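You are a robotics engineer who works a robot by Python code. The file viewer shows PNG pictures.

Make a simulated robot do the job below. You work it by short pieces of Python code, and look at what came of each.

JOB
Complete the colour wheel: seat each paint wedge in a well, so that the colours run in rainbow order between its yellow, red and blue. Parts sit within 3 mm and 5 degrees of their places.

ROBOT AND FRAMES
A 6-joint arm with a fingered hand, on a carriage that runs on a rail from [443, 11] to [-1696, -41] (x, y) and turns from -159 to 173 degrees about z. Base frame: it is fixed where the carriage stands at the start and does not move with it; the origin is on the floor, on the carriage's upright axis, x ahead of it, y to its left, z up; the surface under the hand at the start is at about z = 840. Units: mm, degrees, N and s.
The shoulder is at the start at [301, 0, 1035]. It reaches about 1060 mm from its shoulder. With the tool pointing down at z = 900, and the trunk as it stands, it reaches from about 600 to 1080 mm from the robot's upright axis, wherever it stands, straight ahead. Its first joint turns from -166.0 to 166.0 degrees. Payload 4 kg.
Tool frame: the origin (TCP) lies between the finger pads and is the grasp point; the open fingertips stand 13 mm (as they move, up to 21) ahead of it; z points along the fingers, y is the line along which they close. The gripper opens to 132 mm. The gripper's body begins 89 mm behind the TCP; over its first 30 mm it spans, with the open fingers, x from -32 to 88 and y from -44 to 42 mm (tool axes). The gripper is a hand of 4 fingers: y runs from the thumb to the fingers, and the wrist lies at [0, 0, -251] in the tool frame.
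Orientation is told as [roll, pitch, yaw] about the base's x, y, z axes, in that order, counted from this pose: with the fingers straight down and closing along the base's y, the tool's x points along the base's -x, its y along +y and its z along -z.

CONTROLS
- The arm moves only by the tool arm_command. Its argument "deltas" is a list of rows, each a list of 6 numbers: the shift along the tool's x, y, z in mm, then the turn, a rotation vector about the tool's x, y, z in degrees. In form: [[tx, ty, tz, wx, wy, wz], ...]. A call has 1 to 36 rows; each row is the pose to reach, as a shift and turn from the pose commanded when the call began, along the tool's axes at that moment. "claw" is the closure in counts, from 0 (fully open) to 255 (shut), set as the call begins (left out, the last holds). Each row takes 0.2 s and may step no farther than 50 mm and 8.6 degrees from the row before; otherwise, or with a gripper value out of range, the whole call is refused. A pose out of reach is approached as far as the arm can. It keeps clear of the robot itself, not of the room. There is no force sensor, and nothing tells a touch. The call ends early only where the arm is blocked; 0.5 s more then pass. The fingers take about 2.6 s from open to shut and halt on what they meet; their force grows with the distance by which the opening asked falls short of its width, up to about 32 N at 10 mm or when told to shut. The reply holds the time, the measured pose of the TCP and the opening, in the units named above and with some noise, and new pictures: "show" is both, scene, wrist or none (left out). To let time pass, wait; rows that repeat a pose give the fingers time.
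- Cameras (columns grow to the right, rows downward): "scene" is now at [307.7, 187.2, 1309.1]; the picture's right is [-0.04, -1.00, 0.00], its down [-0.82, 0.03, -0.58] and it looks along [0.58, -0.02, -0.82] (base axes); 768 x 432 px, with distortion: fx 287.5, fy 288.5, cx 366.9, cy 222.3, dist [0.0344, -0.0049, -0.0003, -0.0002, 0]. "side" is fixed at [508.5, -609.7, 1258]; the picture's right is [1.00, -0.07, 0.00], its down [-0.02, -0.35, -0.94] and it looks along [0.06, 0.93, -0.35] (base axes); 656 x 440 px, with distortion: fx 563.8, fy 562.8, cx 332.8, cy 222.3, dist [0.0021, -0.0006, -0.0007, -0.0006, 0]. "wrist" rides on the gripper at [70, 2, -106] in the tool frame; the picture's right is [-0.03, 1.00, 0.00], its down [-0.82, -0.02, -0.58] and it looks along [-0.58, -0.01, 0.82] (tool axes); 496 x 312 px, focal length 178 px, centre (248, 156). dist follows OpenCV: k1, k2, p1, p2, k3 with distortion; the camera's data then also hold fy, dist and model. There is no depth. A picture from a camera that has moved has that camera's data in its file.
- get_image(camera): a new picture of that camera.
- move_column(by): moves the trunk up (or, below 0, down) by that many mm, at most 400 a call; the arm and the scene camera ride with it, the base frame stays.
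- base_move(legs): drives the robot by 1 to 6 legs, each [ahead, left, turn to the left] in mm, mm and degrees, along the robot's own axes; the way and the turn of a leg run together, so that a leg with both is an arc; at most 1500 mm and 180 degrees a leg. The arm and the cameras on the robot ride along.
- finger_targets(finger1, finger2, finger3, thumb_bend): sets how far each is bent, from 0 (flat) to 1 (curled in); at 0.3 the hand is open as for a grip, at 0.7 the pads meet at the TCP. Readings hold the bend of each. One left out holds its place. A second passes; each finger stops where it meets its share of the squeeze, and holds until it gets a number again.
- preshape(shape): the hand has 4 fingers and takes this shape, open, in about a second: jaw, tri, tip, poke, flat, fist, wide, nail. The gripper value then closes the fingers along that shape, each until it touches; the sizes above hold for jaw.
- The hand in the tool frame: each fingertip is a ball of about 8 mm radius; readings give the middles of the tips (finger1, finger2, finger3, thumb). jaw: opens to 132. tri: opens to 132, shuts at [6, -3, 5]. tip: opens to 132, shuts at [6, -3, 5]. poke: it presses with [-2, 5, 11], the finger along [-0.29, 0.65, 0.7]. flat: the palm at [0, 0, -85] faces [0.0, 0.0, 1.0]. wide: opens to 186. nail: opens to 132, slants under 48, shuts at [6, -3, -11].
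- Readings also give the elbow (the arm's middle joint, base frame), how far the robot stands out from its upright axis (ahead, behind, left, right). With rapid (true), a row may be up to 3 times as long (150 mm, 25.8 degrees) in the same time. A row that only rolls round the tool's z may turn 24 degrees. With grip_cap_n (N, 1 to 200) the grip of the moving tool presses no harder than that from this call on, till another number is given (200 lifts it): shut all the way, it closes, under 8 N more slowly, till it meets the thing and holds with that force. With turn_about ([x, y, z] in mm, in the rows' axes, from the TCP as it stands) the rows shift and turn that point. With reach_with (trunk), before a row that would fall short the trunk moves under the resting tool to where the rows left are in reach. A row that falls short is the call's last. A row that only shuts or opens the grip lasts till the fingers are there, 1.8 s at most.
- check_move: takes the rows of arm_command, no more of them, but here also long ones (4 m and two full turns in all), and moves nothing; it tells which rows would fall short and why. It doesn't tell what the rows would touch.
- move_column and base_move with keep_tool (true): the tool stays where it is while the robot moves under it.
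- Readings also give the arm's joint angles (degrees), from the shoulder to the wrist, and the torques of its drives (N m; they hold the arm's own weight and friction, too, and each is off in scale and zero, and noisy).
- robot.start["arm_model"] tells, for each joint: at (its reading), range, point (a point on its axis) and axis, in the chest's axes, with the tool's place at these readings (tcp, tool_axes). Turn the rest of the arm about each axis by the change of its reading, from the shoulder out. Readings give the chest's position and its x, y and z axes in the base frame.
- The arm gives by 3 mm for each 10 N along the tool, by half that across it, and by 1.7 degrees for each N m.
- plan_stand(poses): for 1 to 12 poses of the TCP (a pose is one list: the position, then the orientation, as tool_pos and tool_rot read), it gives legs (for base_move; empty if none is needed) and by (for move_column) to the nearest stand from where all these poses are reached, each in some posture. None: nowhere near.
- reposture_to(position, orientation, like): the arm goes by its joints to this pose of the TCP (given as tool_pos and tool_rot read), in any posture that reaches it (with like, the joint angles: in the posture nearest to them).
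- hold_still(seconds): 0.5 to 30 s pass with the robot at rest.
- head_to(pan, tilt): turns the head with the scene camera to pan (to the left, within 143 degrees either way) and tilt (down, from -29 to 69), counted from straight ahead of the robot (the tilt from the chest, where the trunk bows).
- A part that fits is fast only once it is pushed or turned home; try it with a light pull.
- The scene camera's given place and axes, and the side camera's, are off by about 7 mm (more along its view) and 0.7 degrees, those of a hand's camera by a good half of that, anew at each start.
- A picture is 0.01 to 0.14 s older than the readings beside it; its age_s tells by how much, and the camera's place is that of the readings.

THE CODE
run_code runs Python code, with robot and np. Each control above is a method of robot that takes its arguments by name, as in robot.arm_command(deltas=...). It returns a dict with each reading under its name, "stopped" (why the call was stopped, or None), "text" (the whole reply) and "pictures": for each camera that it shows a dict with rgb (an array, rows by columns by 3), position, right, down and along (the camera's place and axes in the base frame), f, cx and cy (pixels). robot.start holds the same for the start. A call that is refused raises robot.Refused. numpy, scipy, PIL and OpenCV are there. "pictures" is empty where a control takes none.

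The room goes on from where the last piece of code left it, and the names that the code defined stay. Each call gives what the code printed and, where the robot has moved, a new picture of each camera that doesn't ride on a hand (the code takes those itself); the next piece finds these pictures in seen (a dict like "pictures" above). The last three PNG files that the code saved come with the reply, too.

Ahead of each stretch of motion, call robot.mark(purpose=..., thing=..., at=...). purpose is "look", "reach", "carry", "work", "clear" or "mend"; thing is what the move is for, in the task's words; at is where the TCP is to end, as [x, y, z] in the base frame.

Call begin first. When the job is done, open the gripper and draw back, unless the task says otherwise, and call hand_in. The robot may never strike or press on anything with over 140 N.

Request:
begin()

```text
The code runs in /workdir/runs/start0.
time: 0.0
tool_pos: [554.7, 286.1, 1171.5]
tool_rot: [0.0, 0.0, 0.0]
opening: 132.0
shape: jaw
bend: [0.3, 0.3, 0.3, 0.3]
fingertips: [[17.9, 74.0, 4.9], [-17.8, 73.7, 4.9], [-17.7, -74.4, 4.6], [18.8, -74.5, 4.5]]
joint angles: [-48.5, -4.6, 0.0, 106.5, 0.0, 78.1, -41.5]
joint torques: [0.27, -9.04, 0.3, -8.41, 0.02, -0.04, 0.02]
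elbow: [305.0, 6.4, 1459.4]
trunk travel left (down, up): [-350.0, 278.0]
robot x, y, heading: [2.0, 0.4, 0.0]
stands out: [677.0, 1929.0, 369.0, 238.0]
chest position: [300.9, -0.8, 1035.5]
chest axes: [[1.0, 0.0, 0.0], [0.0, 1.0, 0.0], [0.0, 0.0, 1.0]]
head pan, tilt: [-2.1, 54.8]
at 0 s; pictures: scene, side
```

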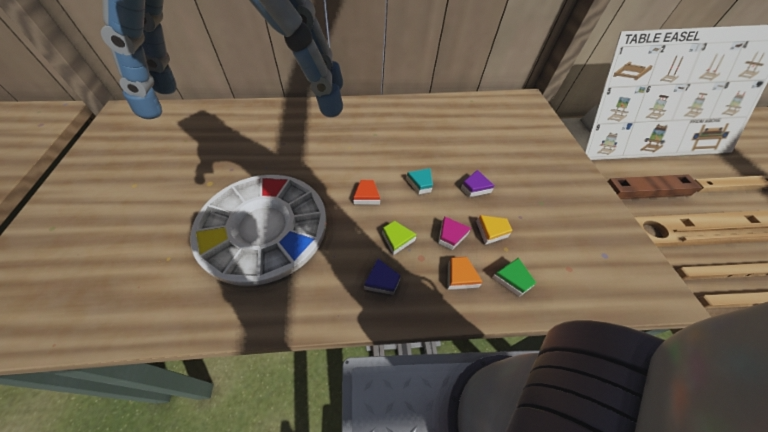

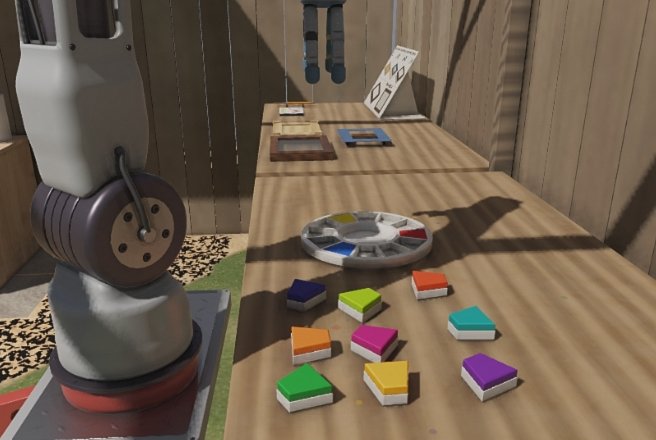

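```python
import cv2, json
from PIL import Image
print(robot.start.keys())
print(robot.start['arm_model'])
print({k:{kk:vv for kk,vv in v.items() if kk!='rgb'} for k,v in robot.start['pictures'].items()})
r=robot.get_image(camera='wrist')
print(r.keys()); print(r['text'])
w0=r['pictures']['wrist']
print({kk:vv for kk,vv in w0.items() if kk!='rgb'})
def up(img,box,s,name):
    x0,y0,x1,y1=box
    im=cv2.resize(img[y0:y1,x0:x1],None,fx=s,fy=s,interpolation=cv2.INTER_CUBIC)
    Image.fromarray(im).save(name)
sc=robot.start['pictures']['scene']; sd=robot.start['pictures']['side']
up(sc['rgb'],(180,150,550,310),4,'a.png')
up(sd['rgb'],(260,195,540,425),5,'b.png')
up(w0['rgb'],(0,0,496,312),3,'c.png')
```

```text
dict_keys(['stopped', 'text', 'time', 'tool_pos', 'tool_rot', 'opening', 'shape', 'bend', 'fingertips', 'joint angles', 'joint torques', 'elbow', 'trunk travel left (down, up)', 'robot x, y, heading', 'stands out', 'chest position', 'chest axes', 'head pan, tilt', 'pictures', 'arm_model'])
{'at': [-48.49, -4.58, 0.0, 106.51, -0.01, 78.06, -41.5], 'range': [[-164.0, 164.0], [-84.0, 118.0], [0.0, 0.0], [2.0, 147.0], [-164.0, 164.0], [-115.0, 115.0], [-172.0, 172.0]], 'point': [[0.0, 0.0, -162.5], [0.0, 0.0, 0.0], [-6.7, -7.6, 126.8], [4.0, 4.6, 425.8], [87.5, 98.9, 440.1], [253.3, 286.3, 387.3], [253.3, 286.3, 317.3]], 'axis': [[0.0, 0.0, -1.0], [-0.7489, 0.6627, 0.0], [0.0, 0.0, 0.0], [-0.7489, 0.6627, 0.0], [0.6484, 0.7327, -0.2068], [-0.7489, 0.6627, -0.0001], [0.0001, 0.0, -1.0]], 'slides': [False, False, False, False, False, False, False], 'tcp': [253.3, 286.2, 135.9], 'tool_axes': [[-1.0, 0.0, -0.0001], [0.0, 1.0, 0.0], [0.0001, 0.0, -1.0]]}
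{'scene': {'position': array([ 307.7,  187.2, 1309.1]), 'right': array([-0.0366, -0.9993,  0.    ]), 'down': array([-0.8169,  0.0299, -0.576 ]), 'along': array([ 0.5756, -0.0211, -0.8174]), 'f': 287.5, 'cx': 366.9, 'cy': 222.3, 'fy': 288.5, 'dist': array([ 0.0344, -0.0049, -0.0003, -0.0002,  0.    ]), 'model': 'radial', 'age_s': 0.043}, 'wrist': {'position': array([ 484. ,  288.4, 1274.7]), 'right': array([ 2.480e-02,  9.997e-01, -3.000e-04]), 'down': array([ 0.816 , -0.02  ,  0.5778]), 'along': array([ 0.5776, -0.0146, -0.8163]), 'f': 177.9, 'cx': 248.0, 'cy': 156.0, 'age_s': 0.021}, 'side': {'position': array([ 508.5, -609.7, 1258. ]), 'right': array([ 0.9976, -0.0692,  0.    ]), 'down': array([-0.0244, -0.3513, -0.9359]), 'along': array([ 0.0647,  0.9337, -0.3522]), 'f': 563.8, 'cx': 332.8, 'cy': 222.3, 'fy': 562.8, 'dist': array([ 0.0021, -0.0006, -0.0007, -0.0006,  0.    ]), 'model': 'radial', 'age_s': 0.033}}
dict_keys(['stopped', 'text', 'taken', 'pictures'])
taken
{'position': array([ 484. ,  288.4, 1274.7]), 'right': array([ 2.480e-02,  9.997e-01, -3.000e-04]), 'down': array([ 0.816 , -0.02  ,  0.5778]), 'along': array([ 0.5776, -0.0146, -0.8163]), 'f': 177.9, 'cx': 248.0, 'cy': 156.0, 'age_s': 0.021}
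at 0 s; pictures: a.png, b.png, c.png
```

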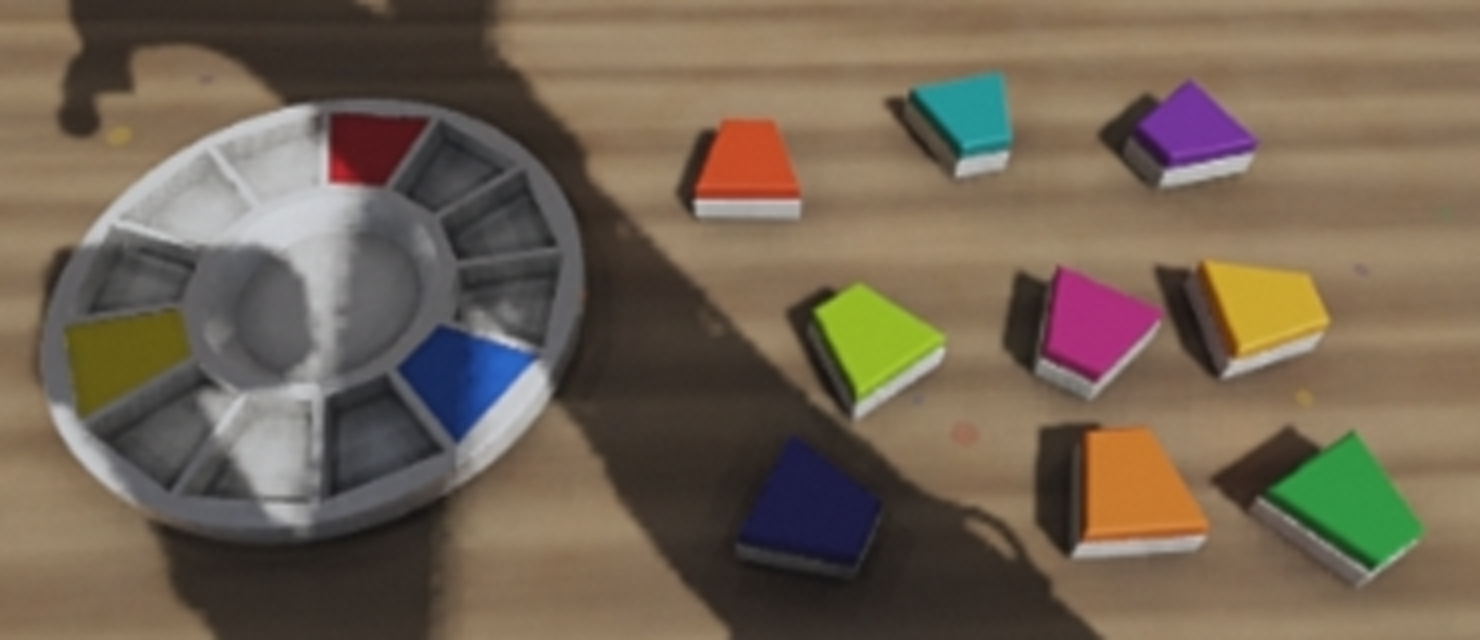

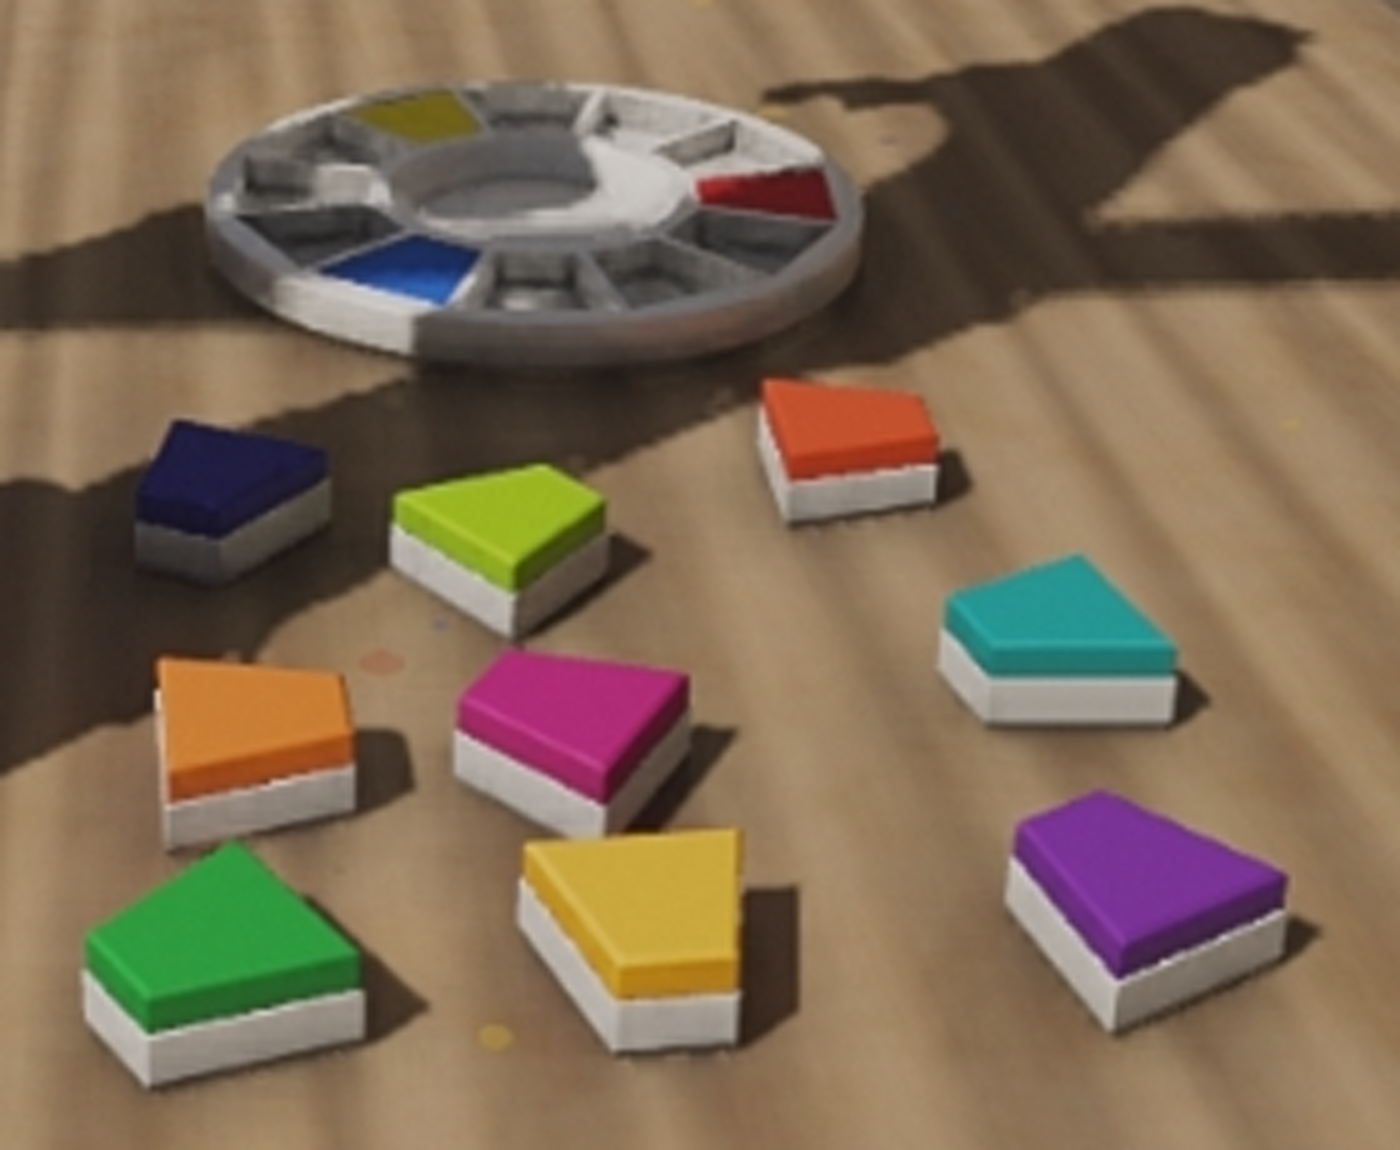

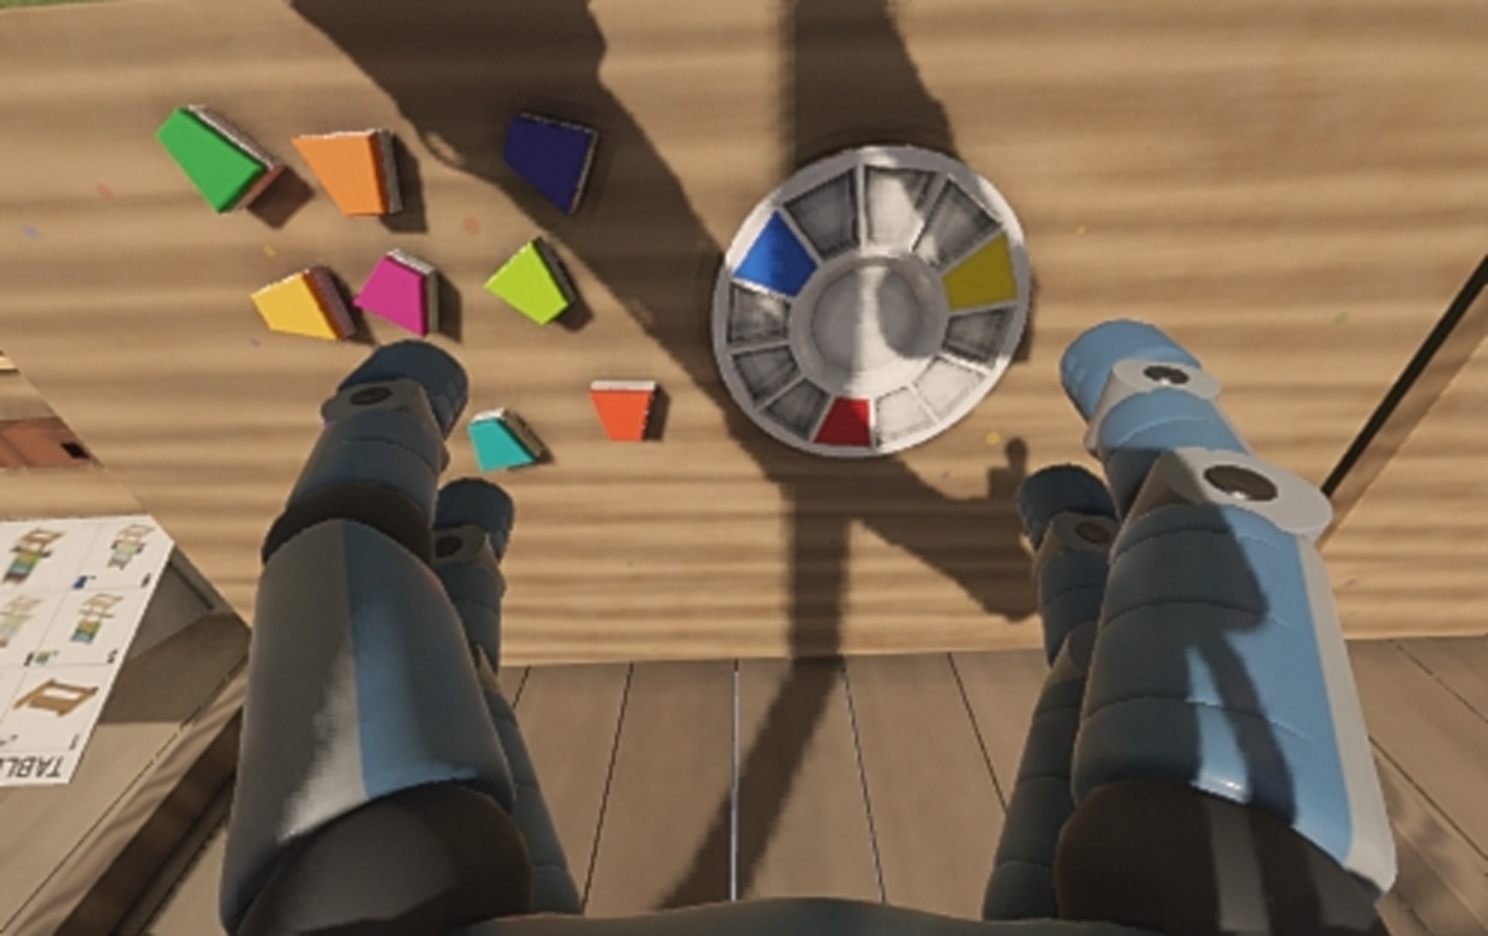

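```python
from scipy.spatial.transform import Rotation as Rot
def avg(cam,n=8):
    ps=[robot.get_image(camera=cam)['pictures'][cam] for _ in range(n)]
    p=dict(ps[-1]); p['rgb']=np.mean([q['rgb'].astype(float) for q in ps],0).round().astype(np.uint8)
    p['f32']=np.mean([q['rgb'].astype(np.float32) for q in ps],0)
    return p
def camR(p):
    R=np.array([p['right'],p['down'],p['along']],float)
    u,s,vt=np.linalg.svd(R); return u@vt
def proj(p,X):
    X=np.atleast_2d(np.array(X,float)); R=camR(p)
    c=(X-p['position'])@R.T; x=c[:,0]/c[:,2]; y=c[:,1]/c[:,2]
    if 'dist' in p:
        k1,k2,p1,p2,k3=p['dist']; r2=x*x+y*y; rad=1+k1*r2+k2*r2**2+k3*r2**3
        x,y=x*rad+2*p1*x*y+p2*(r2+2*x*x), y*rad+p1*(r2+2*y*y)+2*p2*x*y
    return np.c_[p['cx']+p['f']*x,p['cy']+p.get('fy',p['f'])*y]
def ray(p,uv):
    uv=np.atleast_2d(np.array(uv,float))
    K=np.array([[p['f'],0,p['cx']],[0,p.get('fy',p['f']),p['cy']],[0,0,1]])
    n=cv2.undistortPoints(uv.reshape(-1,1,2),K,np.array(p.get('dist',np.zeros(5)),float)).reshape(-1,2)
    d=np.c_[n,np.ones(len(n))]@camR(p); return d/np.linalg.norm(d,axis=1,keepdims=True)
def onz(p,uv,z):
    d=ray(p,uv); t=(z-p['position'][2])/d[:,2]; return p['position']+d*t[:,None]
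S0=avg('scene',12); D0=avg('side',12); W0=avg('wrist',12)
def ortho(p,z,x0=450,x1=800,y0=-130,y1=530,s=2.2):
    # picture: up=+x, left=+y
    xs=x1-np.arange(int((x1-x0)*s))/s; ys=y1-np.arange(int((y1-y0)*s))/s
    Y,X=np.meshgrid(ys,xs); uv=proj(p,np.c_[X.ravel(),Y.ravel(),np.full(X.size,z)]).astype(np.float32)
    return cv2.remap(p['rgb'],uv[:,0].reshape(X.shape),uv[:,1].reshape(X.shape),cv2.INTER_CUBIC)
for n,p in (('a',S0),('b',D0),('c',W0)):
    Image.fromarray(ortho(p,860)).save(n+'.png')
print(robot.get_image(camera='scene').keys())
```

```text
dict_keys(['stopped', 'text', 'taken', 'pictures'])
at 0 s; pictures: a.png, b.png, c.png
```

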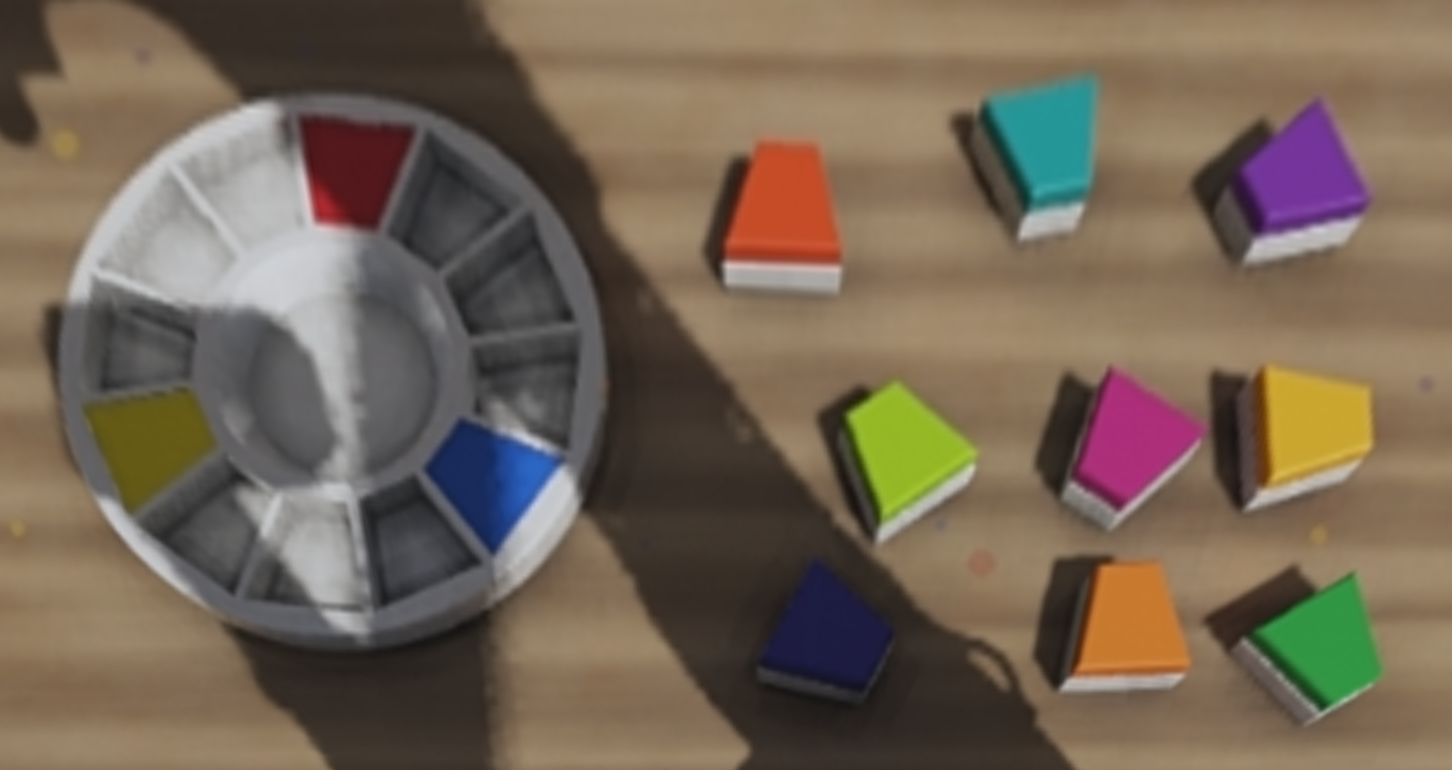

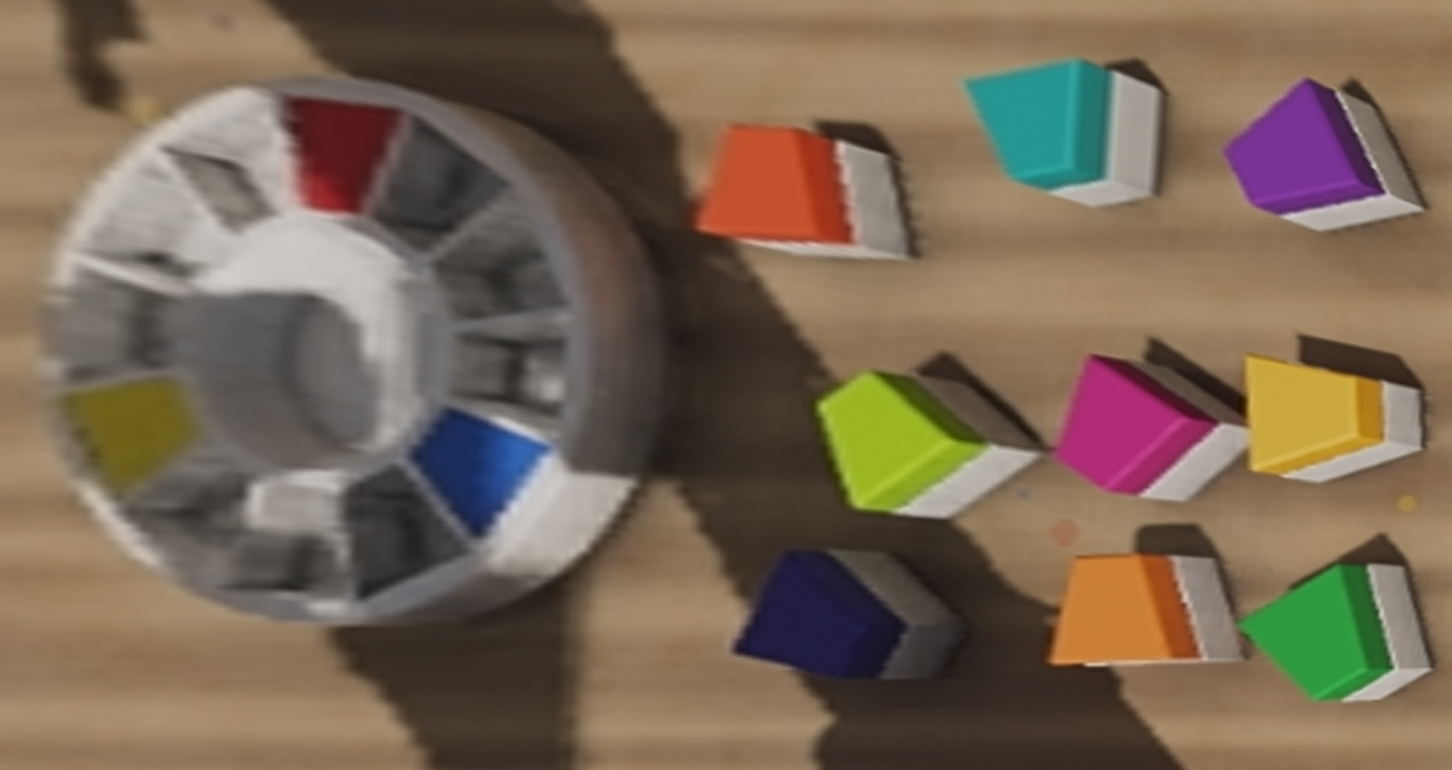

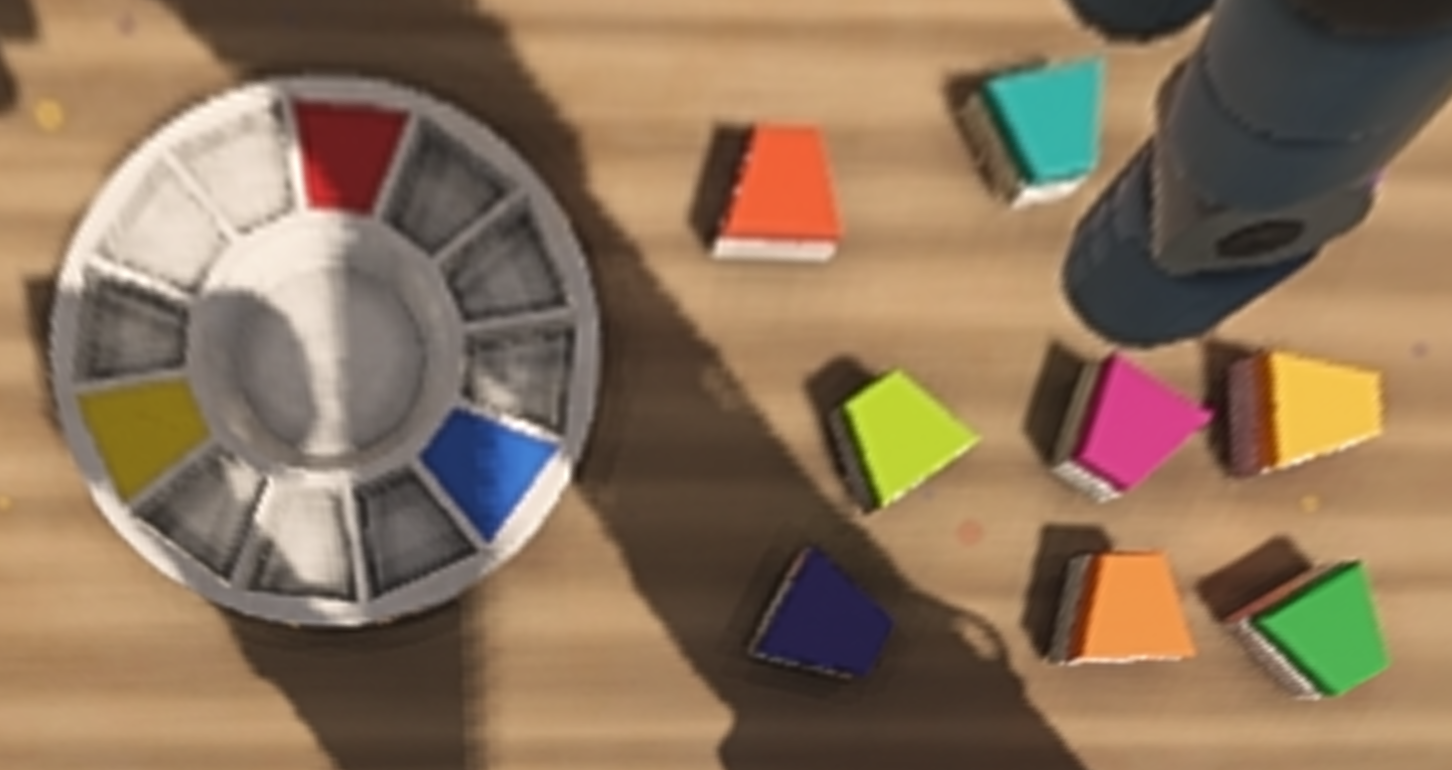

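```python
def upl(p,box,s,name,gam=1.0):
    x0,y0,x1,y1=box
    im=cv2.resize(p['f32'][y0:y1,x0:x1],None,fx=s,fy=s,interpolation=cv2.INTER_LANCZOS4)
    im=255*(np.clip(im,0,255)/255)**gam
    Image.fromarray(im.astype(np.uint8)).save(name)
upl(S0,(185,168,335,292),10,'a.png',0.7)
upl(D0,(295,205,445,305),10,'b.png',0.7)
upl(W0,(230,40,350,160),10,'c.png',0.8)
```

```text
at 0 s; pictures: a.png, b.png, c.png
```

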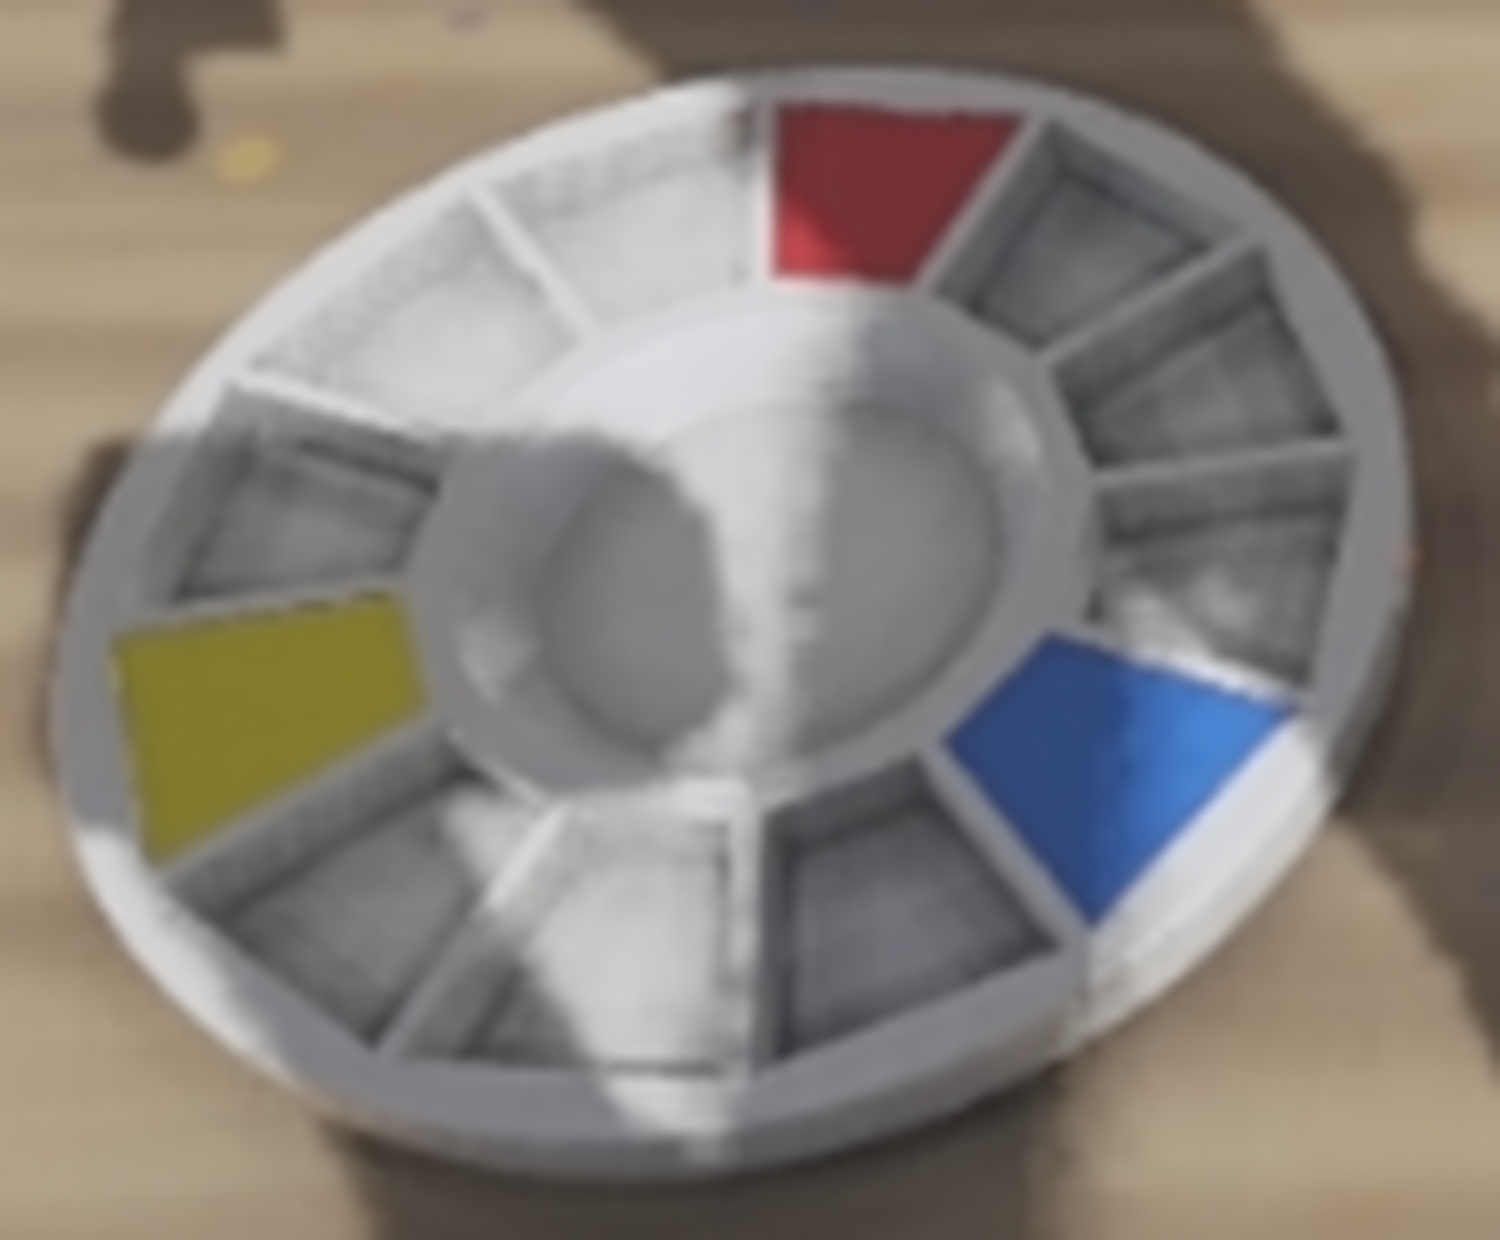

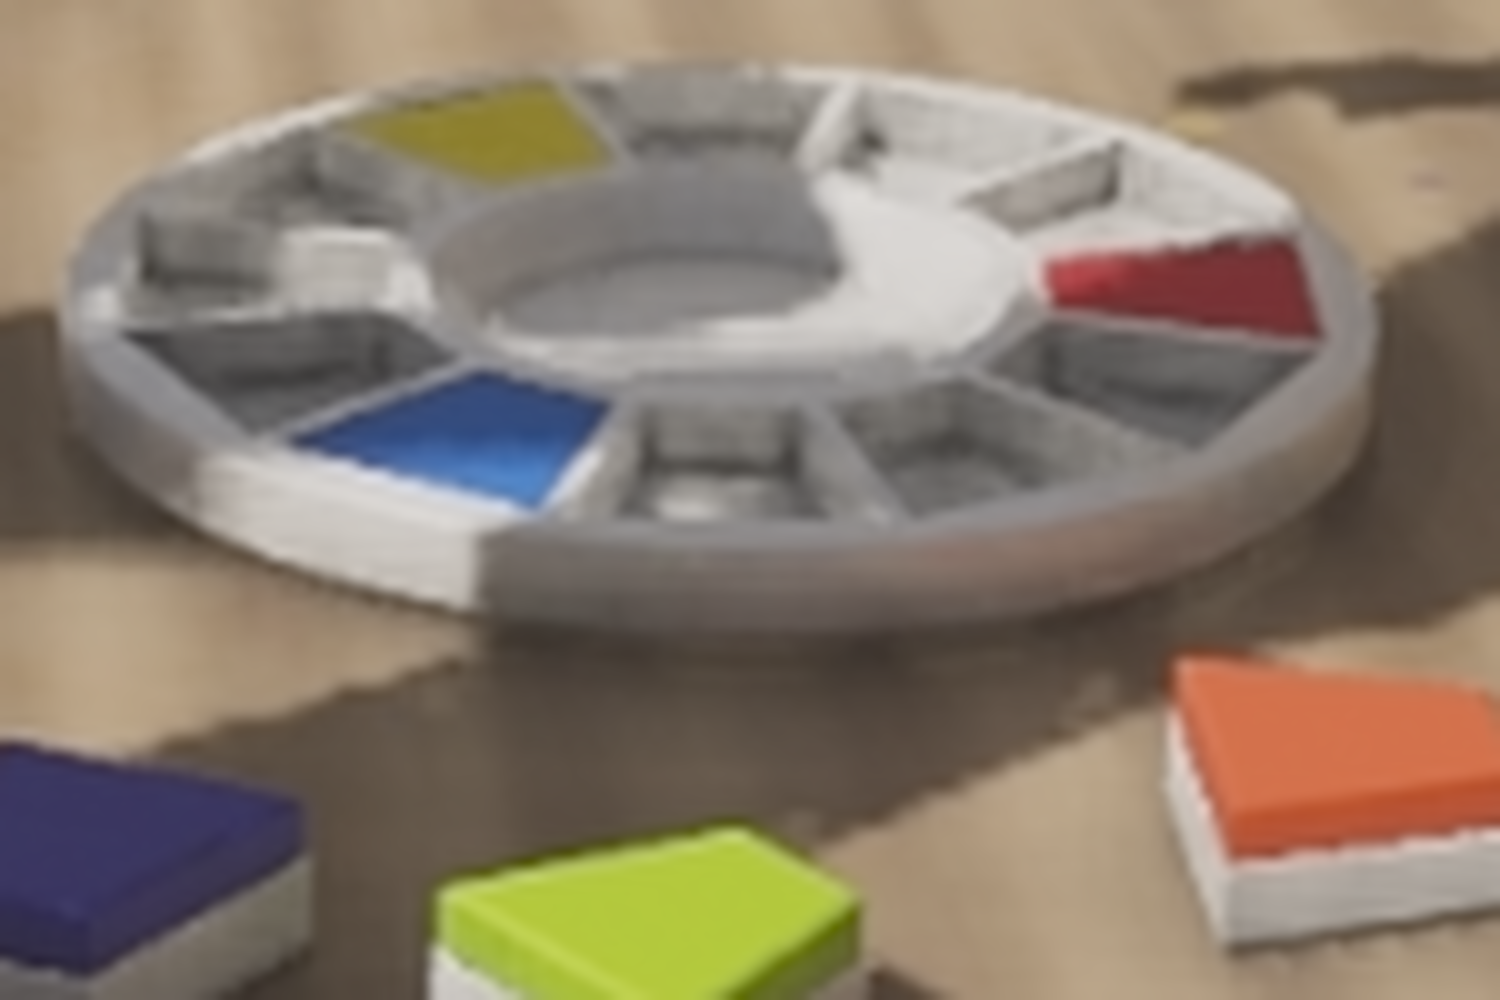

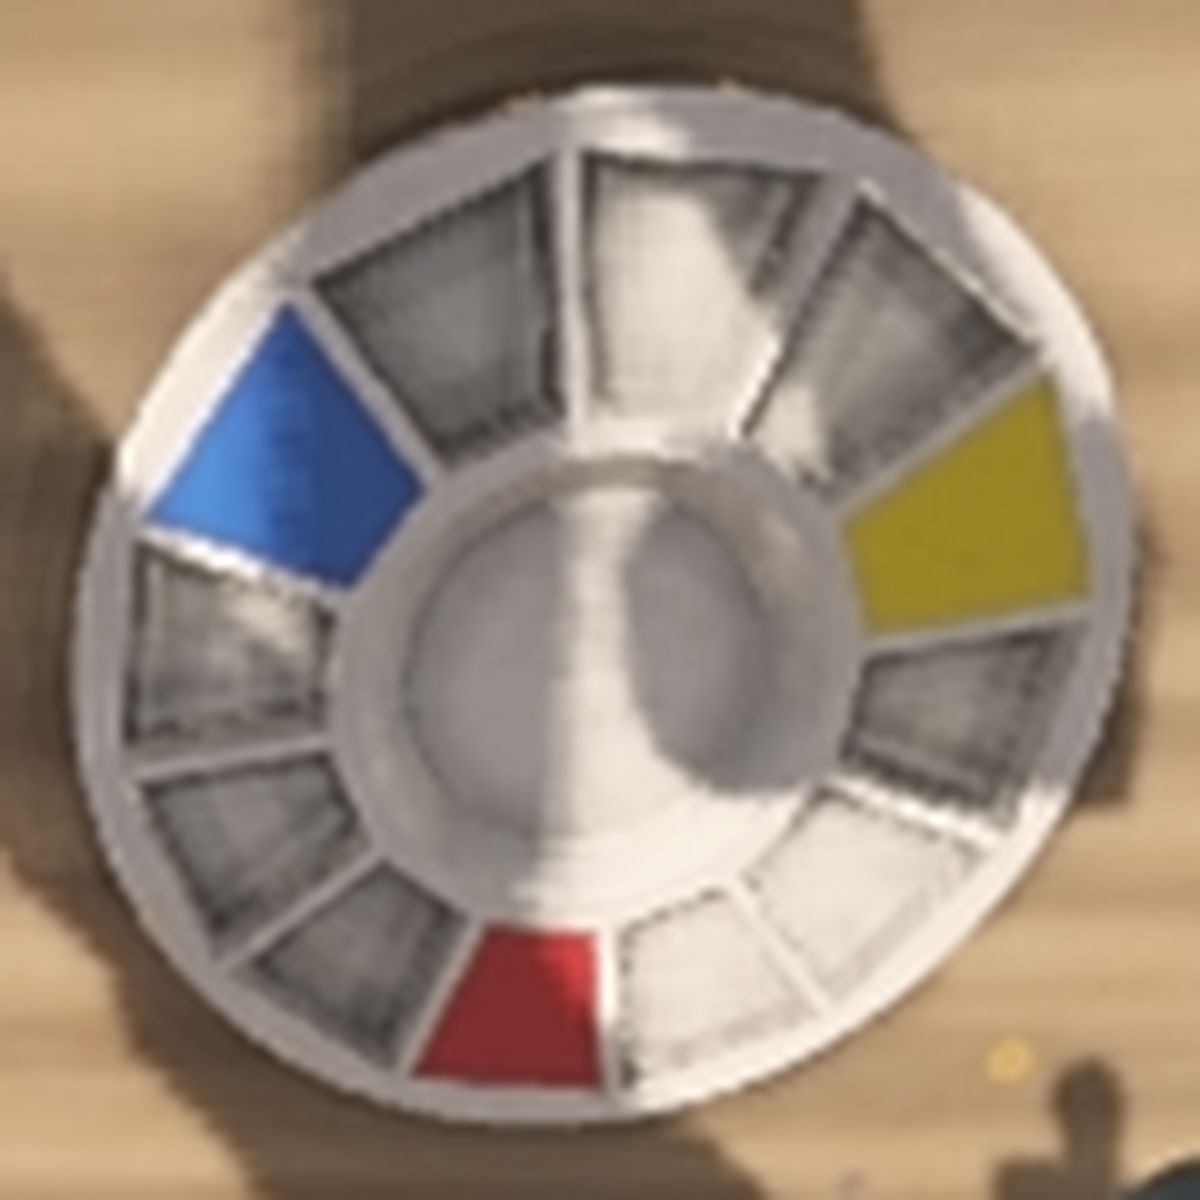

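```python
lib=r'''
import numpy as np, cv2
from scipy.spatial.transform import Rotation as Rot
from scipy.optimize import least_squares
from scipy.ndimage import map_coordinates
from PIL import Image
R0=np.diag([-1.,1.,-1.])
def toolR(rpy): return Rot.from_euler('xyz',rpy,degrees=True).as_matrix()@R0
def corr(p,d):
    # correction in camera axes: d[:3] shift mm, d[3:] rotation deg
    R=camR(p); q=dict(p); q['position']=np.array(p['position'])+R.T@np.array(d[:3])
    Rn=(R.T@Rot.from_rotvec(np.radians(d[3:6])).as_matrix()).T
    q['right'],q['down'],q['along']=Rn; return q
def trap(a,b,L,ins=0):
    # local x: from narrow to wide side
    t=(a-b)/L; k=np.sqrt(1+t*t)
    aa=a-ins*k-ins*t; bb=b-ins*k+ins*t; l=L/2-ins
    return np.array([[l,aa],[-l,bb],[-l,-bb],[l,-aa]])
def place(P,x,y,th,z):
    c,s=np.cos(np.radians(th)),np.sin(np.radians(th))
    return np.c_[x+c*P[:,0]-s*P[:,1],y+s*P[:,0]+c*P[:,1],np.full(len(P),z)]
def capverts(G,pose,zb):
    a,b,L=G['a'],G['b'],G['L']
    return np.r_[place(trap(a,b,L,G['ins']),*pose,zb+G['h1']),place(trap(a,b,L,G['ins']),*pose,zb+G['h2']-G['ch']),place(trap(a,b,L,G['ins']+G['ch']),*pose,zb+G['h2'])]
def baseverts(G,pose,zb):
    a,b,L=G['a'],G['b'],G['L']
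    return np.r_[place(trap(a,b,L,G['tap']),*pose,zb),place(trap(a,b,L),*pose,zb+G['h1'])]
def wellverts(G,k,z=None):
    t=np.tan(np.radians(15)); w=G['w']/np.cos(np.radians(15)); ri,ro=G['ri'],G['ro']
    P=np.array([[ro,ro*t-w],[ri,ri*t-w],[ri,-ri*t+w],[ro,-ro*t+w]])
    return place(P,G['cx'],G['cy'],G['th']+30*k,G['zt'] if z is None else z)
def samp(img,pts):
    return np.stack([map_coordinates(img[...,c],[pts[...,1],pts[...,0]],order=1,mode='nearest') for c in range(3)],-1)
def findedge(img,P,N,rng=2.5,minc=18):
    # subpixel edge along normals; returns offsets and validity
    st=0.125; ts=np.arange(-rng-1.5,rng+1.5+1e-6,st)
    T=np.c_[-N[:,1],N[:,0]]
    pr=0
    for o in (-0.6,0,0.6):
        pr=pr+samp(img,P[:,None,:]+ts[None,:,None]*N[:,None,:]+o*T[:,None,:])/3
    g=np.linalg.norm(pr[:,12:]-pr[:,:-12],axis=-1); tg=ts[6:-6]
    from scipy.ndimage import gaussian_filter1d
    g=gaussian_filter1d(g,2.5,axis=1)
    m=np.abs(tg)<=rng; gg=np.where(m[None],g,-1); i=gg.argmax(1)
    ok=(np.abs(tg[i])<rng-0.1)&(g[np.arange(len(i)),i]>minc)
    i=np.clip(i,1,g.shape[1]-2); r=np.arange(len(i))
    den=g[r,i-1]-2*g[r,i]+g[r,i+1]; off=tg[i]+st*np.clip(0.5*(g[r,i-1]-g[r,i+1])/np.where(np.abs(den)<1e-9,-1e-9,den),-1,1)
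    return off,ok
def hull_edges(uv):
    h=cv2.convexHull(uv.astype(np.float32),returnPoints=False).ravel()
    return [(h[i],h[(i+1)%len(h)]) for i in range(len(h))]
def meas_seg(img,A,B,rng,marg=1.8,step=1.5,minc=18):
    d=B-A; l=np.linalg.norm(d)
    if l<2*marg+0.5: return np.zeros((0,2))
    d=d/l; n=np.array([d[1],-d[0]]); s=np.arange(marg,l-marg,max(step,l/14))
    P=A+s[:,None]*d; H,W=img.shape[:2]
    P=P[(P[:,0]>3)&(P[:,0]<W-4)&(P[:,1]>3)&(P[:,1]<H-4)]
    if len(P)==0: return P
    off,ok=findedge(img,P,np.tile(n,(len(P),1)),rng,minc)
    return (P+off[:,None]*n)[ok]
def linedist(A,B,Q):
    d=B-A; d=d/np.linalg.norm(d,axis=-1,keepdims=True); q=Q-A
    return q[...,0]*d[...,1]-q[...,1]*d[...,0]
'''
exec(lib)
names=['redorange','teal','violet','lime','magenta','amber','indigo','orange','green']
# corner clicks in ortho pictures (z=860): wide1, wide2, narrow1, narrow2
def o2w(u,v): return np.array([800-v/2.2,530-u/2.2])
cl_sc={'redorange':[(727,248),(840,250),(760,141),(818,142)],'teal':[(983,100),(1097,73),(1030,195),(1090,183)],'violet':[(1320,98),(1368,200),(1236,168),(1268,220)],
'lime':[(886,517),(977,452),(845,415),(897,380)],'magenta':[(1113,367),(1205,428),(1075,478),(1123,507)],'amber':[(1268,366),(1268,480),(1370,387),(1373,443)],
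'indigo':[(817,560),(762,662),(893,630),(868,685)],'orange':[(1078,668),(1190,665),(1102,563),(1158,562)],'green':[(1255,630),(1355,572),(1335,708),(1383,675)]}
poses={}
for n,c in cl_sc.items():
    c=np.array([o2w(*q) for q in c]); w=c[:2].mean(0); m=c[2:].mean(0); d=w-m
    poses[n]=np.r_[(w+m)/2,np.degrees(np.arctan2(d[1],d[0]))]
    print(n,poses[n].round(1),np.linalg.norm(d).round(1),np.linalg.norm(c[0]-c[1]).round(1),np.linalg.norm(c[2]-c[3]).round(1))
# initial camera alignment from point clicks
def oinv(p,u,v): return proj(p,np.r_[o2w(u,v),860])[0]
pts={ # scene, side, wrist ; kind
'red1':[(298,113),(283,97),(292,98)],'red2':[(417,127),(404,108),(410,111)],'red3':[(379,229),(360,214),(371,213)],'red4':[(317,222),(303,208),(309,206)],
'bl1':[(466,418),(446,408),(457,406)],'bl2':[(563,461),(553,448),(560,447)],'bl3':[(493,555),(478,541),(488,542)],'bl4':[(425,469),(412,460),(421,457)],
'ye1':[(85,406),(62,393),(78,395)],'ye2':[(189,388),(176,377),(186,378)],'ye3':[(217,447),(200,437),(209,436)],'ye4':[(133,514),(118,497),(127,502)],
'sp1':[(982,562),(1063,531),(970,531)],'sp2':[(1319,535),(1407,503),(1310,503)],'sp3':[(65,145),(143,107),(48,115)],'sp4':[(143,56),(220,20),(127,24)],'sp5':[(940,524),(1023,493),(927,493)],
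'g1':[(1355,572),(1340,563),(1360,561)],'am':[(1268,366),(1246,354),(1270,350)],'or':[(1078,668),(1050,664),(1082,660)],'te':[(983,100),(964,80),(985,80)],'ro':[(760,141),(729,124),(757,124)],'ma':[(1113,367),(1091,354),(1116,353)]}
cams0=[S0,D0,W0]; keys=list(pts)
obs=np.array([[oinv(cams0[j],*pts[k][j]) for j in range(3)] for k in keys])
X0=np.array([o2w(*pts[k][2]) for k in keys]); kind=np.array([0 if k[:2] in('re','bl','ye') else 1 if k[:2]=='sp' else 2 for k in keys])
sig=np.array([[4,4,7,.45,.45,.45],[4,4,7,.45,.45,.45],[2.3,2.3,4,.27,.27,.27]])
def f(v):
    d=v[:18].reshape(3,6); z=v[18:21]; X=np.c_[v[21:].reshape(-1,2),z[kind]]
    return np.r_[np.concatenate([((proj(corr(cams0[j],d[j]),X)-obs[:,j])/0.5).ravel() for j in range(3)]),(d/sig).ravel()]
s=least_squares(f,np.r_[np.zeros(18),858,840,862,X0.ravel()])
print(s.x[:18].reshape(3,6).round(2),s.x[18:21],np.std(s.fun[:-18])*.5)
for k,x in zip(keys,s.x[21:].reshape(-1,2)): print(k,x.round(1))
dinit=s.x[:18].reshape(3,6); zinit=s.x[18:21]; Xinit=dict(zip(keys,s.x[21:].reshape(-1,2)))
```

```text
redorange [711.2 172.6 177.1] 48.9 51.4 26.4
teal [737.4  52.7  11. ] 47.5 53.3 27.8
violet [722.  -60.  -63.9] 46.6 51.2 27.8
lime [ 599.5  120.3 -145.2] 48.2 50.8 28.5
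magenta [597.7  16.8 -32.3] 51.1 50.2 25.5
amber [609.5 -69.9  94.4] 47.2 51.8 25.5
indigo [511.7 150.5  62.9] 46.5 52.7 27.5
orange [ 520.7   15.5 -177.8] 47.3 50.9 25.5
green [506.2 -75.5  30.8] 47.9 52.5 26.5
[[-2.34 -1.48 -2.06  0.39  0.22 -0.18]
 [ 0.76  1.31  0.62 -0.02 -0.06 -0.14]
 [-0.67 -0.45 -0.84 -0.02 -0.09  0.02]] [860.73111888 839.06610618 864.76828021] 0.2271946426048864
red1 [754.6 396.2]
red2 [749.3 342. ]
red3 [701.7 359.6]
red4 [704.8 387.7]
bl1 [614.4 320.1]
bl2 [595.8 274.5]
bl3 [553.  306.9]
bl4 [591.1 337.6]
ye1 [620.  493.2]
ye2 [627.9 444.9]
ye3 [601. 433.]
ye4 [571.7 471.1]
sp1 [561.4  77.8]
sp2 [575.  -85.1]
sp3 [761.8 518. ]
sp4 [804.2 480.6]
sp5 [579.6  97.9]
g1 [543.9 -86.8]
am [637.6 -45.8]
or [498.9  40.3]
te [760.1  82.4]
ro [739.9 185.3]
ma [637.2  23.9]
at 0 s; pictures: none, as the robot has not moved
```

```python
lib2=r'''
def get_meas(p,G,poses,zb,rng,use=None,wheel=True,mask=None,base=True,wells=(0,4,8)):
    """list of (kind,name,i,j,points)"""
    img=p['f32']; M=[]
    H,W=img.shape[:2]
    def keep(Q):
        if mask is None or len(Q)==0: return Q
        return Q[~mask[np.clip(Q[:,1].round().astype(int),0,H-1),np.clip(Q[:,0].round().astype(int),0,W-1)]]
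    cen={n:np.linalg.norm(np.r_[poses[n][:2],zb[n]]-p['position']) for n in poses}
    hulls={n:cv2.convexHull(proj(p,np.r_[capverts(G,poses[n],zb[n]),baseverts(G,poses[n],zb[n])]).astype(np.float32)) for n in poses}
    def free(Q,n):
        if len(Q)==0: return Q
        k=np.ones(len(Q),bool)
        for m in poses:
            if m!=n: k&=np.array([cv2.pointPolygonTest(hulls[m],(float(q[0]),float(q[1])),True)<-2 for q in Q])
        return Q[k]
    for n in (use if use is not None else poses):
        V=capverts(G,poses[n],zb[n])
        if ((V-p['position'])@p['along']).min()<20: continue
        uv=proj(p,V)
        for i,j in hull_edges(uv):
            Q=free(keep(meas_seg(img,uv[i],uv[j],rng)),n)
            if len(Q): M.append(('cap',n,i,j,Q))
        if base:
            B=baseverts(G,poses[n],zb[n]); ub=proj(p,B); al=np.r_[ub,uv]
            for i,j in hull_edges(al):
                if i<4 and j<4:
                    # only where white side is wide enough
                    if abs(linedist(ub[i],ub[j],ub[i+4]))<3.5: continue
                    Q=free(keep(meas_seg(img,ub[i],ub[j],min(rng,1.5),minc=25)),n)
                    if len(Q): M.append(('base',n,i,j,Q))
    if wheel:
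        for k in wells:
            V=wellverts(G,k)
            if ((V-p['position'])@p['along']).min()<20: continue
            uv=proj(p,V)
            for i in range(4):
                Q=free(keep(meas_seg(img,uv[i],uv[(i+1)%4],rng,minc=12)),None)
                if len(Q): M.append(('well',k,i,(i+1)%4,Q))
    return M
def resid(p,G,poses,zb,M):
    out=[]; cache={}
    for kind,n,i,j,Q in M:
        if (kind,n) not in cache:
            V=capverts(G,poses[n],zb[n]) if kind=='cap' else baseverts(G,poses[n],zb[n]) if kind=='base' else wellverts(G,n)
            cache[kind,n]=proj(p,V)
        uv=cache[kind,n]; out.append(linedist(uv[i],uv[j],Q))
    return np.concatenate(out) if out else np.zeros(0)
def overlay(p,G,poses,zb,box,s,name,M=None,allwells=True,gam=0.8):
    x0,y0,x1,y1=box
    im=cv2.resize(p['f32'][y0:y1,x0:x1],None,fx=s,fy=s,interpolation=cv2.INTER_CUBIC)
    im=np.ascontiguousarray((255*(np.clip(im,0,255)/255)**gam).astype(np.uint8))
    def T(uv): return (((uv-[x0,y0]+0.5)*s-0.5)*16).round().astype(np.int32)
    def poly(V,c):
        if ((V-p['position'])@p['along']).min()<10: return
        cv2.polylines(im,[T(proj(p,V))],True,c,1,cv2.LINE_AA,4)
    for n in poses:
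        V=capverts(G,poses[n],zb[n]); poly(V[8:],(255,255,255)); poly(V[:4],(0,0,0)); poly(baseverts(G,poses[n],zb[n])[:4],(0,255,255))
    for k in range(12):
        if allwells or k%4==0: poly(wellverts(G,k),(0,255,0))
    a=np.radians(np.arange(0,360,4)); C=np.c_[np.cos(a),np.sin(a)]*G['R']
    poly(place(C,G['cx'],G['cy'],0,G['zt']),(255,0,0))
    if M:
        for m in M:
            for q in T(m[4]): cv2.circle(im,tuple(int(v) for v in q),20,(255,0,255),-1,cv2.LINE_AA,4)
    Image.fromarray(im).save(name)
'''
exec(lib2)
cs=[np.mean([Xinit[a+str(i)] for i in (1,2,3,4)],0) for a in ('red','ye','bl')]
c=np.mean(cs,0); th=np.degrees(np.arctan2(*(cs[0]-c)[::-1])); print(c,th,[np.linalg.norm(q-c) for q in cs])
G=dict(a=26.5,b=13.5,L=48.5,h1=14,h2=25,ins=0.3,ch=1.2,tap=0.,z0=839.,cx=c[0],cy=c[1],th=th,ri=63.,ro=112.,w=2.5,zt=860.5,R=124.)
Sc=corr(S0,dinit[0])
for n in names:
    c4=np.array([onz(Sc,oinv(S0,*q),864.5)[0,:2] for q in cl_sc[n]]); w=c4[:2].mean(0); m=c4[2:].mean(0); d=w-m
    poses[n]=np.r_[(w+m)/2,np.degrees(np.arctan2(d[1],d[0]))]
gk=['a','b','L','h1','h2','ins','ch','z0','cx','cy','th','ri','ro','w','zt']
wmask=np.zeros((312,496),np.uint8)
cv2.fillPoly(wmask,[np.array([[105,130],[125,110],[150,110],[158,130],[152,160],[175,160],[200,312],[60,312],[85,180]])],1); wmask=wmask>0
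dc=dinit.copy()
spk=['sp1','sp2','sp3','sp4','sp5']; spobs=np.array([obs[keys.index(k)] for k in spk]); spX=np.array([Xinit[k] for k in spk])
for it,rng in enumerate((2.5,1.8,1.3,1.2)):
    zb={n:G['z0'] for n in names}
    Ms=[get_meas(corr(cams0[j],dc[j]),G,poses,zb,rng,use=[n for n in names if not(j==2 and n=='violet')],mask=wmask if j==2 else None) for j in range(3)]
    def un(v):
        g=dict(G); g.update(zip(gk,v[18:18+len(gk)])); o=18+len(gk)
        return v[:18].reshape(3,6),g,dict(zip(names,v[o:o+27].reshape(9,3))),v[o+27:].reshape(-1,2)
    def f(v):
        d,g,ps,sp=un(v); zb={n:g['z0'] for n in names}; r=[]
        for j in range(3):
            p=corr(cams0[j],d[j]); e=resid(p,g,ps,zb,Ms[j])/0.3
            r.append(np.sign(e)*np.sqrt(2*(np.sqrt(1+e*e)-1))*0.5)
            r.append(((proj(p,np.c_[sp,np.full(5,g['z0'])])-spobs[:,j])/0.4).ravel())
        return np.r_[np.concatenate(r),(d/sig).ravel(),(g['ch']-1.2)/0.5,(g['ins']-.3)/0.5]
    s=least_squares(f,np.r_[dc.ravel(),[G[k] for k in gk],np.concatenate([poses[n] for n in names]),spX.ravel()],x_scale='jac',max_nfev=15)
    dc,G,poses,spX=un(s.x); zb={n:G['z0'] for n in names}
    print([np.median(np.abs(resid(corr(cams0[j],dc[j]),G,poses,zb,Ms[j]))).round(3) for j in range(3)])
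print(dc.round(2)); print({k:round(float(v),2) for k,v in G.items()})
for n in names: print(n,poses[n].round(1))
overlay(corr(S0,dc[0]),G,poses,zb,(180,160,545,305),4,'a.png')
overlay(corr(D0,dc[1]),G,poses,zb,(265,200,530,420),5,'b.png')
overlay(corr(W0,dc[2]),G,poses,zb,(45,25,350,165),5,'c.png')
```

```text
[640.43173999 380.55094878] -6.019275764087421 [np.float64(87.63848553800875), np.float64(87.43541253776715), np.float64(87.76327025304704)]
[np.float64(0.178), np.float64(0.168), np.float64(0.196)]
[np.float64(0.135), np.float64(0.181), np.float64(0.202)]
[np.float64(0.134), np.float64(0.163), np.float64(0.199)]
[np.float64(0.142), np.float64(0.164), np.float64(0.209)]
[[-4.49 -1.03 -3.44  0.32  0.5  -0.18]
 [ 0.82  2.05  1.5   0.05 -0.19 -0.15]
 [-1.38 -0.17 -1.09  0.22 -0.11 -0.04]]
{'a': 25.49, 'b': 13.12, 'L': 46.8, 'h1': 14.55, 'h2': 25.94, 'ins': -0.29, 'ch': 1.81, 'tap': 0.0, 'z0': 841.47, 'cx': 638.09, 'cy': 380.05, 'th': -6.19, 'ri': 62.61, 'ro': 111.8, 'w': 2.53, 'zt': 862.12, 'R': 124.0}
redorange [713.4 172.7 177.5]
teal [739.3  51.3  11.7]
violet [724.9 -62.1 -63.3]
lime [ 601.4  119.3 -145.2]
magenta [601.6  14.7 -32.9]
amber [611.  -70.8  94. ]
indigo [513.5 150.   61.6]
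orange [ 521.3   15.2 -177.1]
green [508.7 -76.1  30.9]
at 0 s; pictures: a.png, b.png, c.png
```

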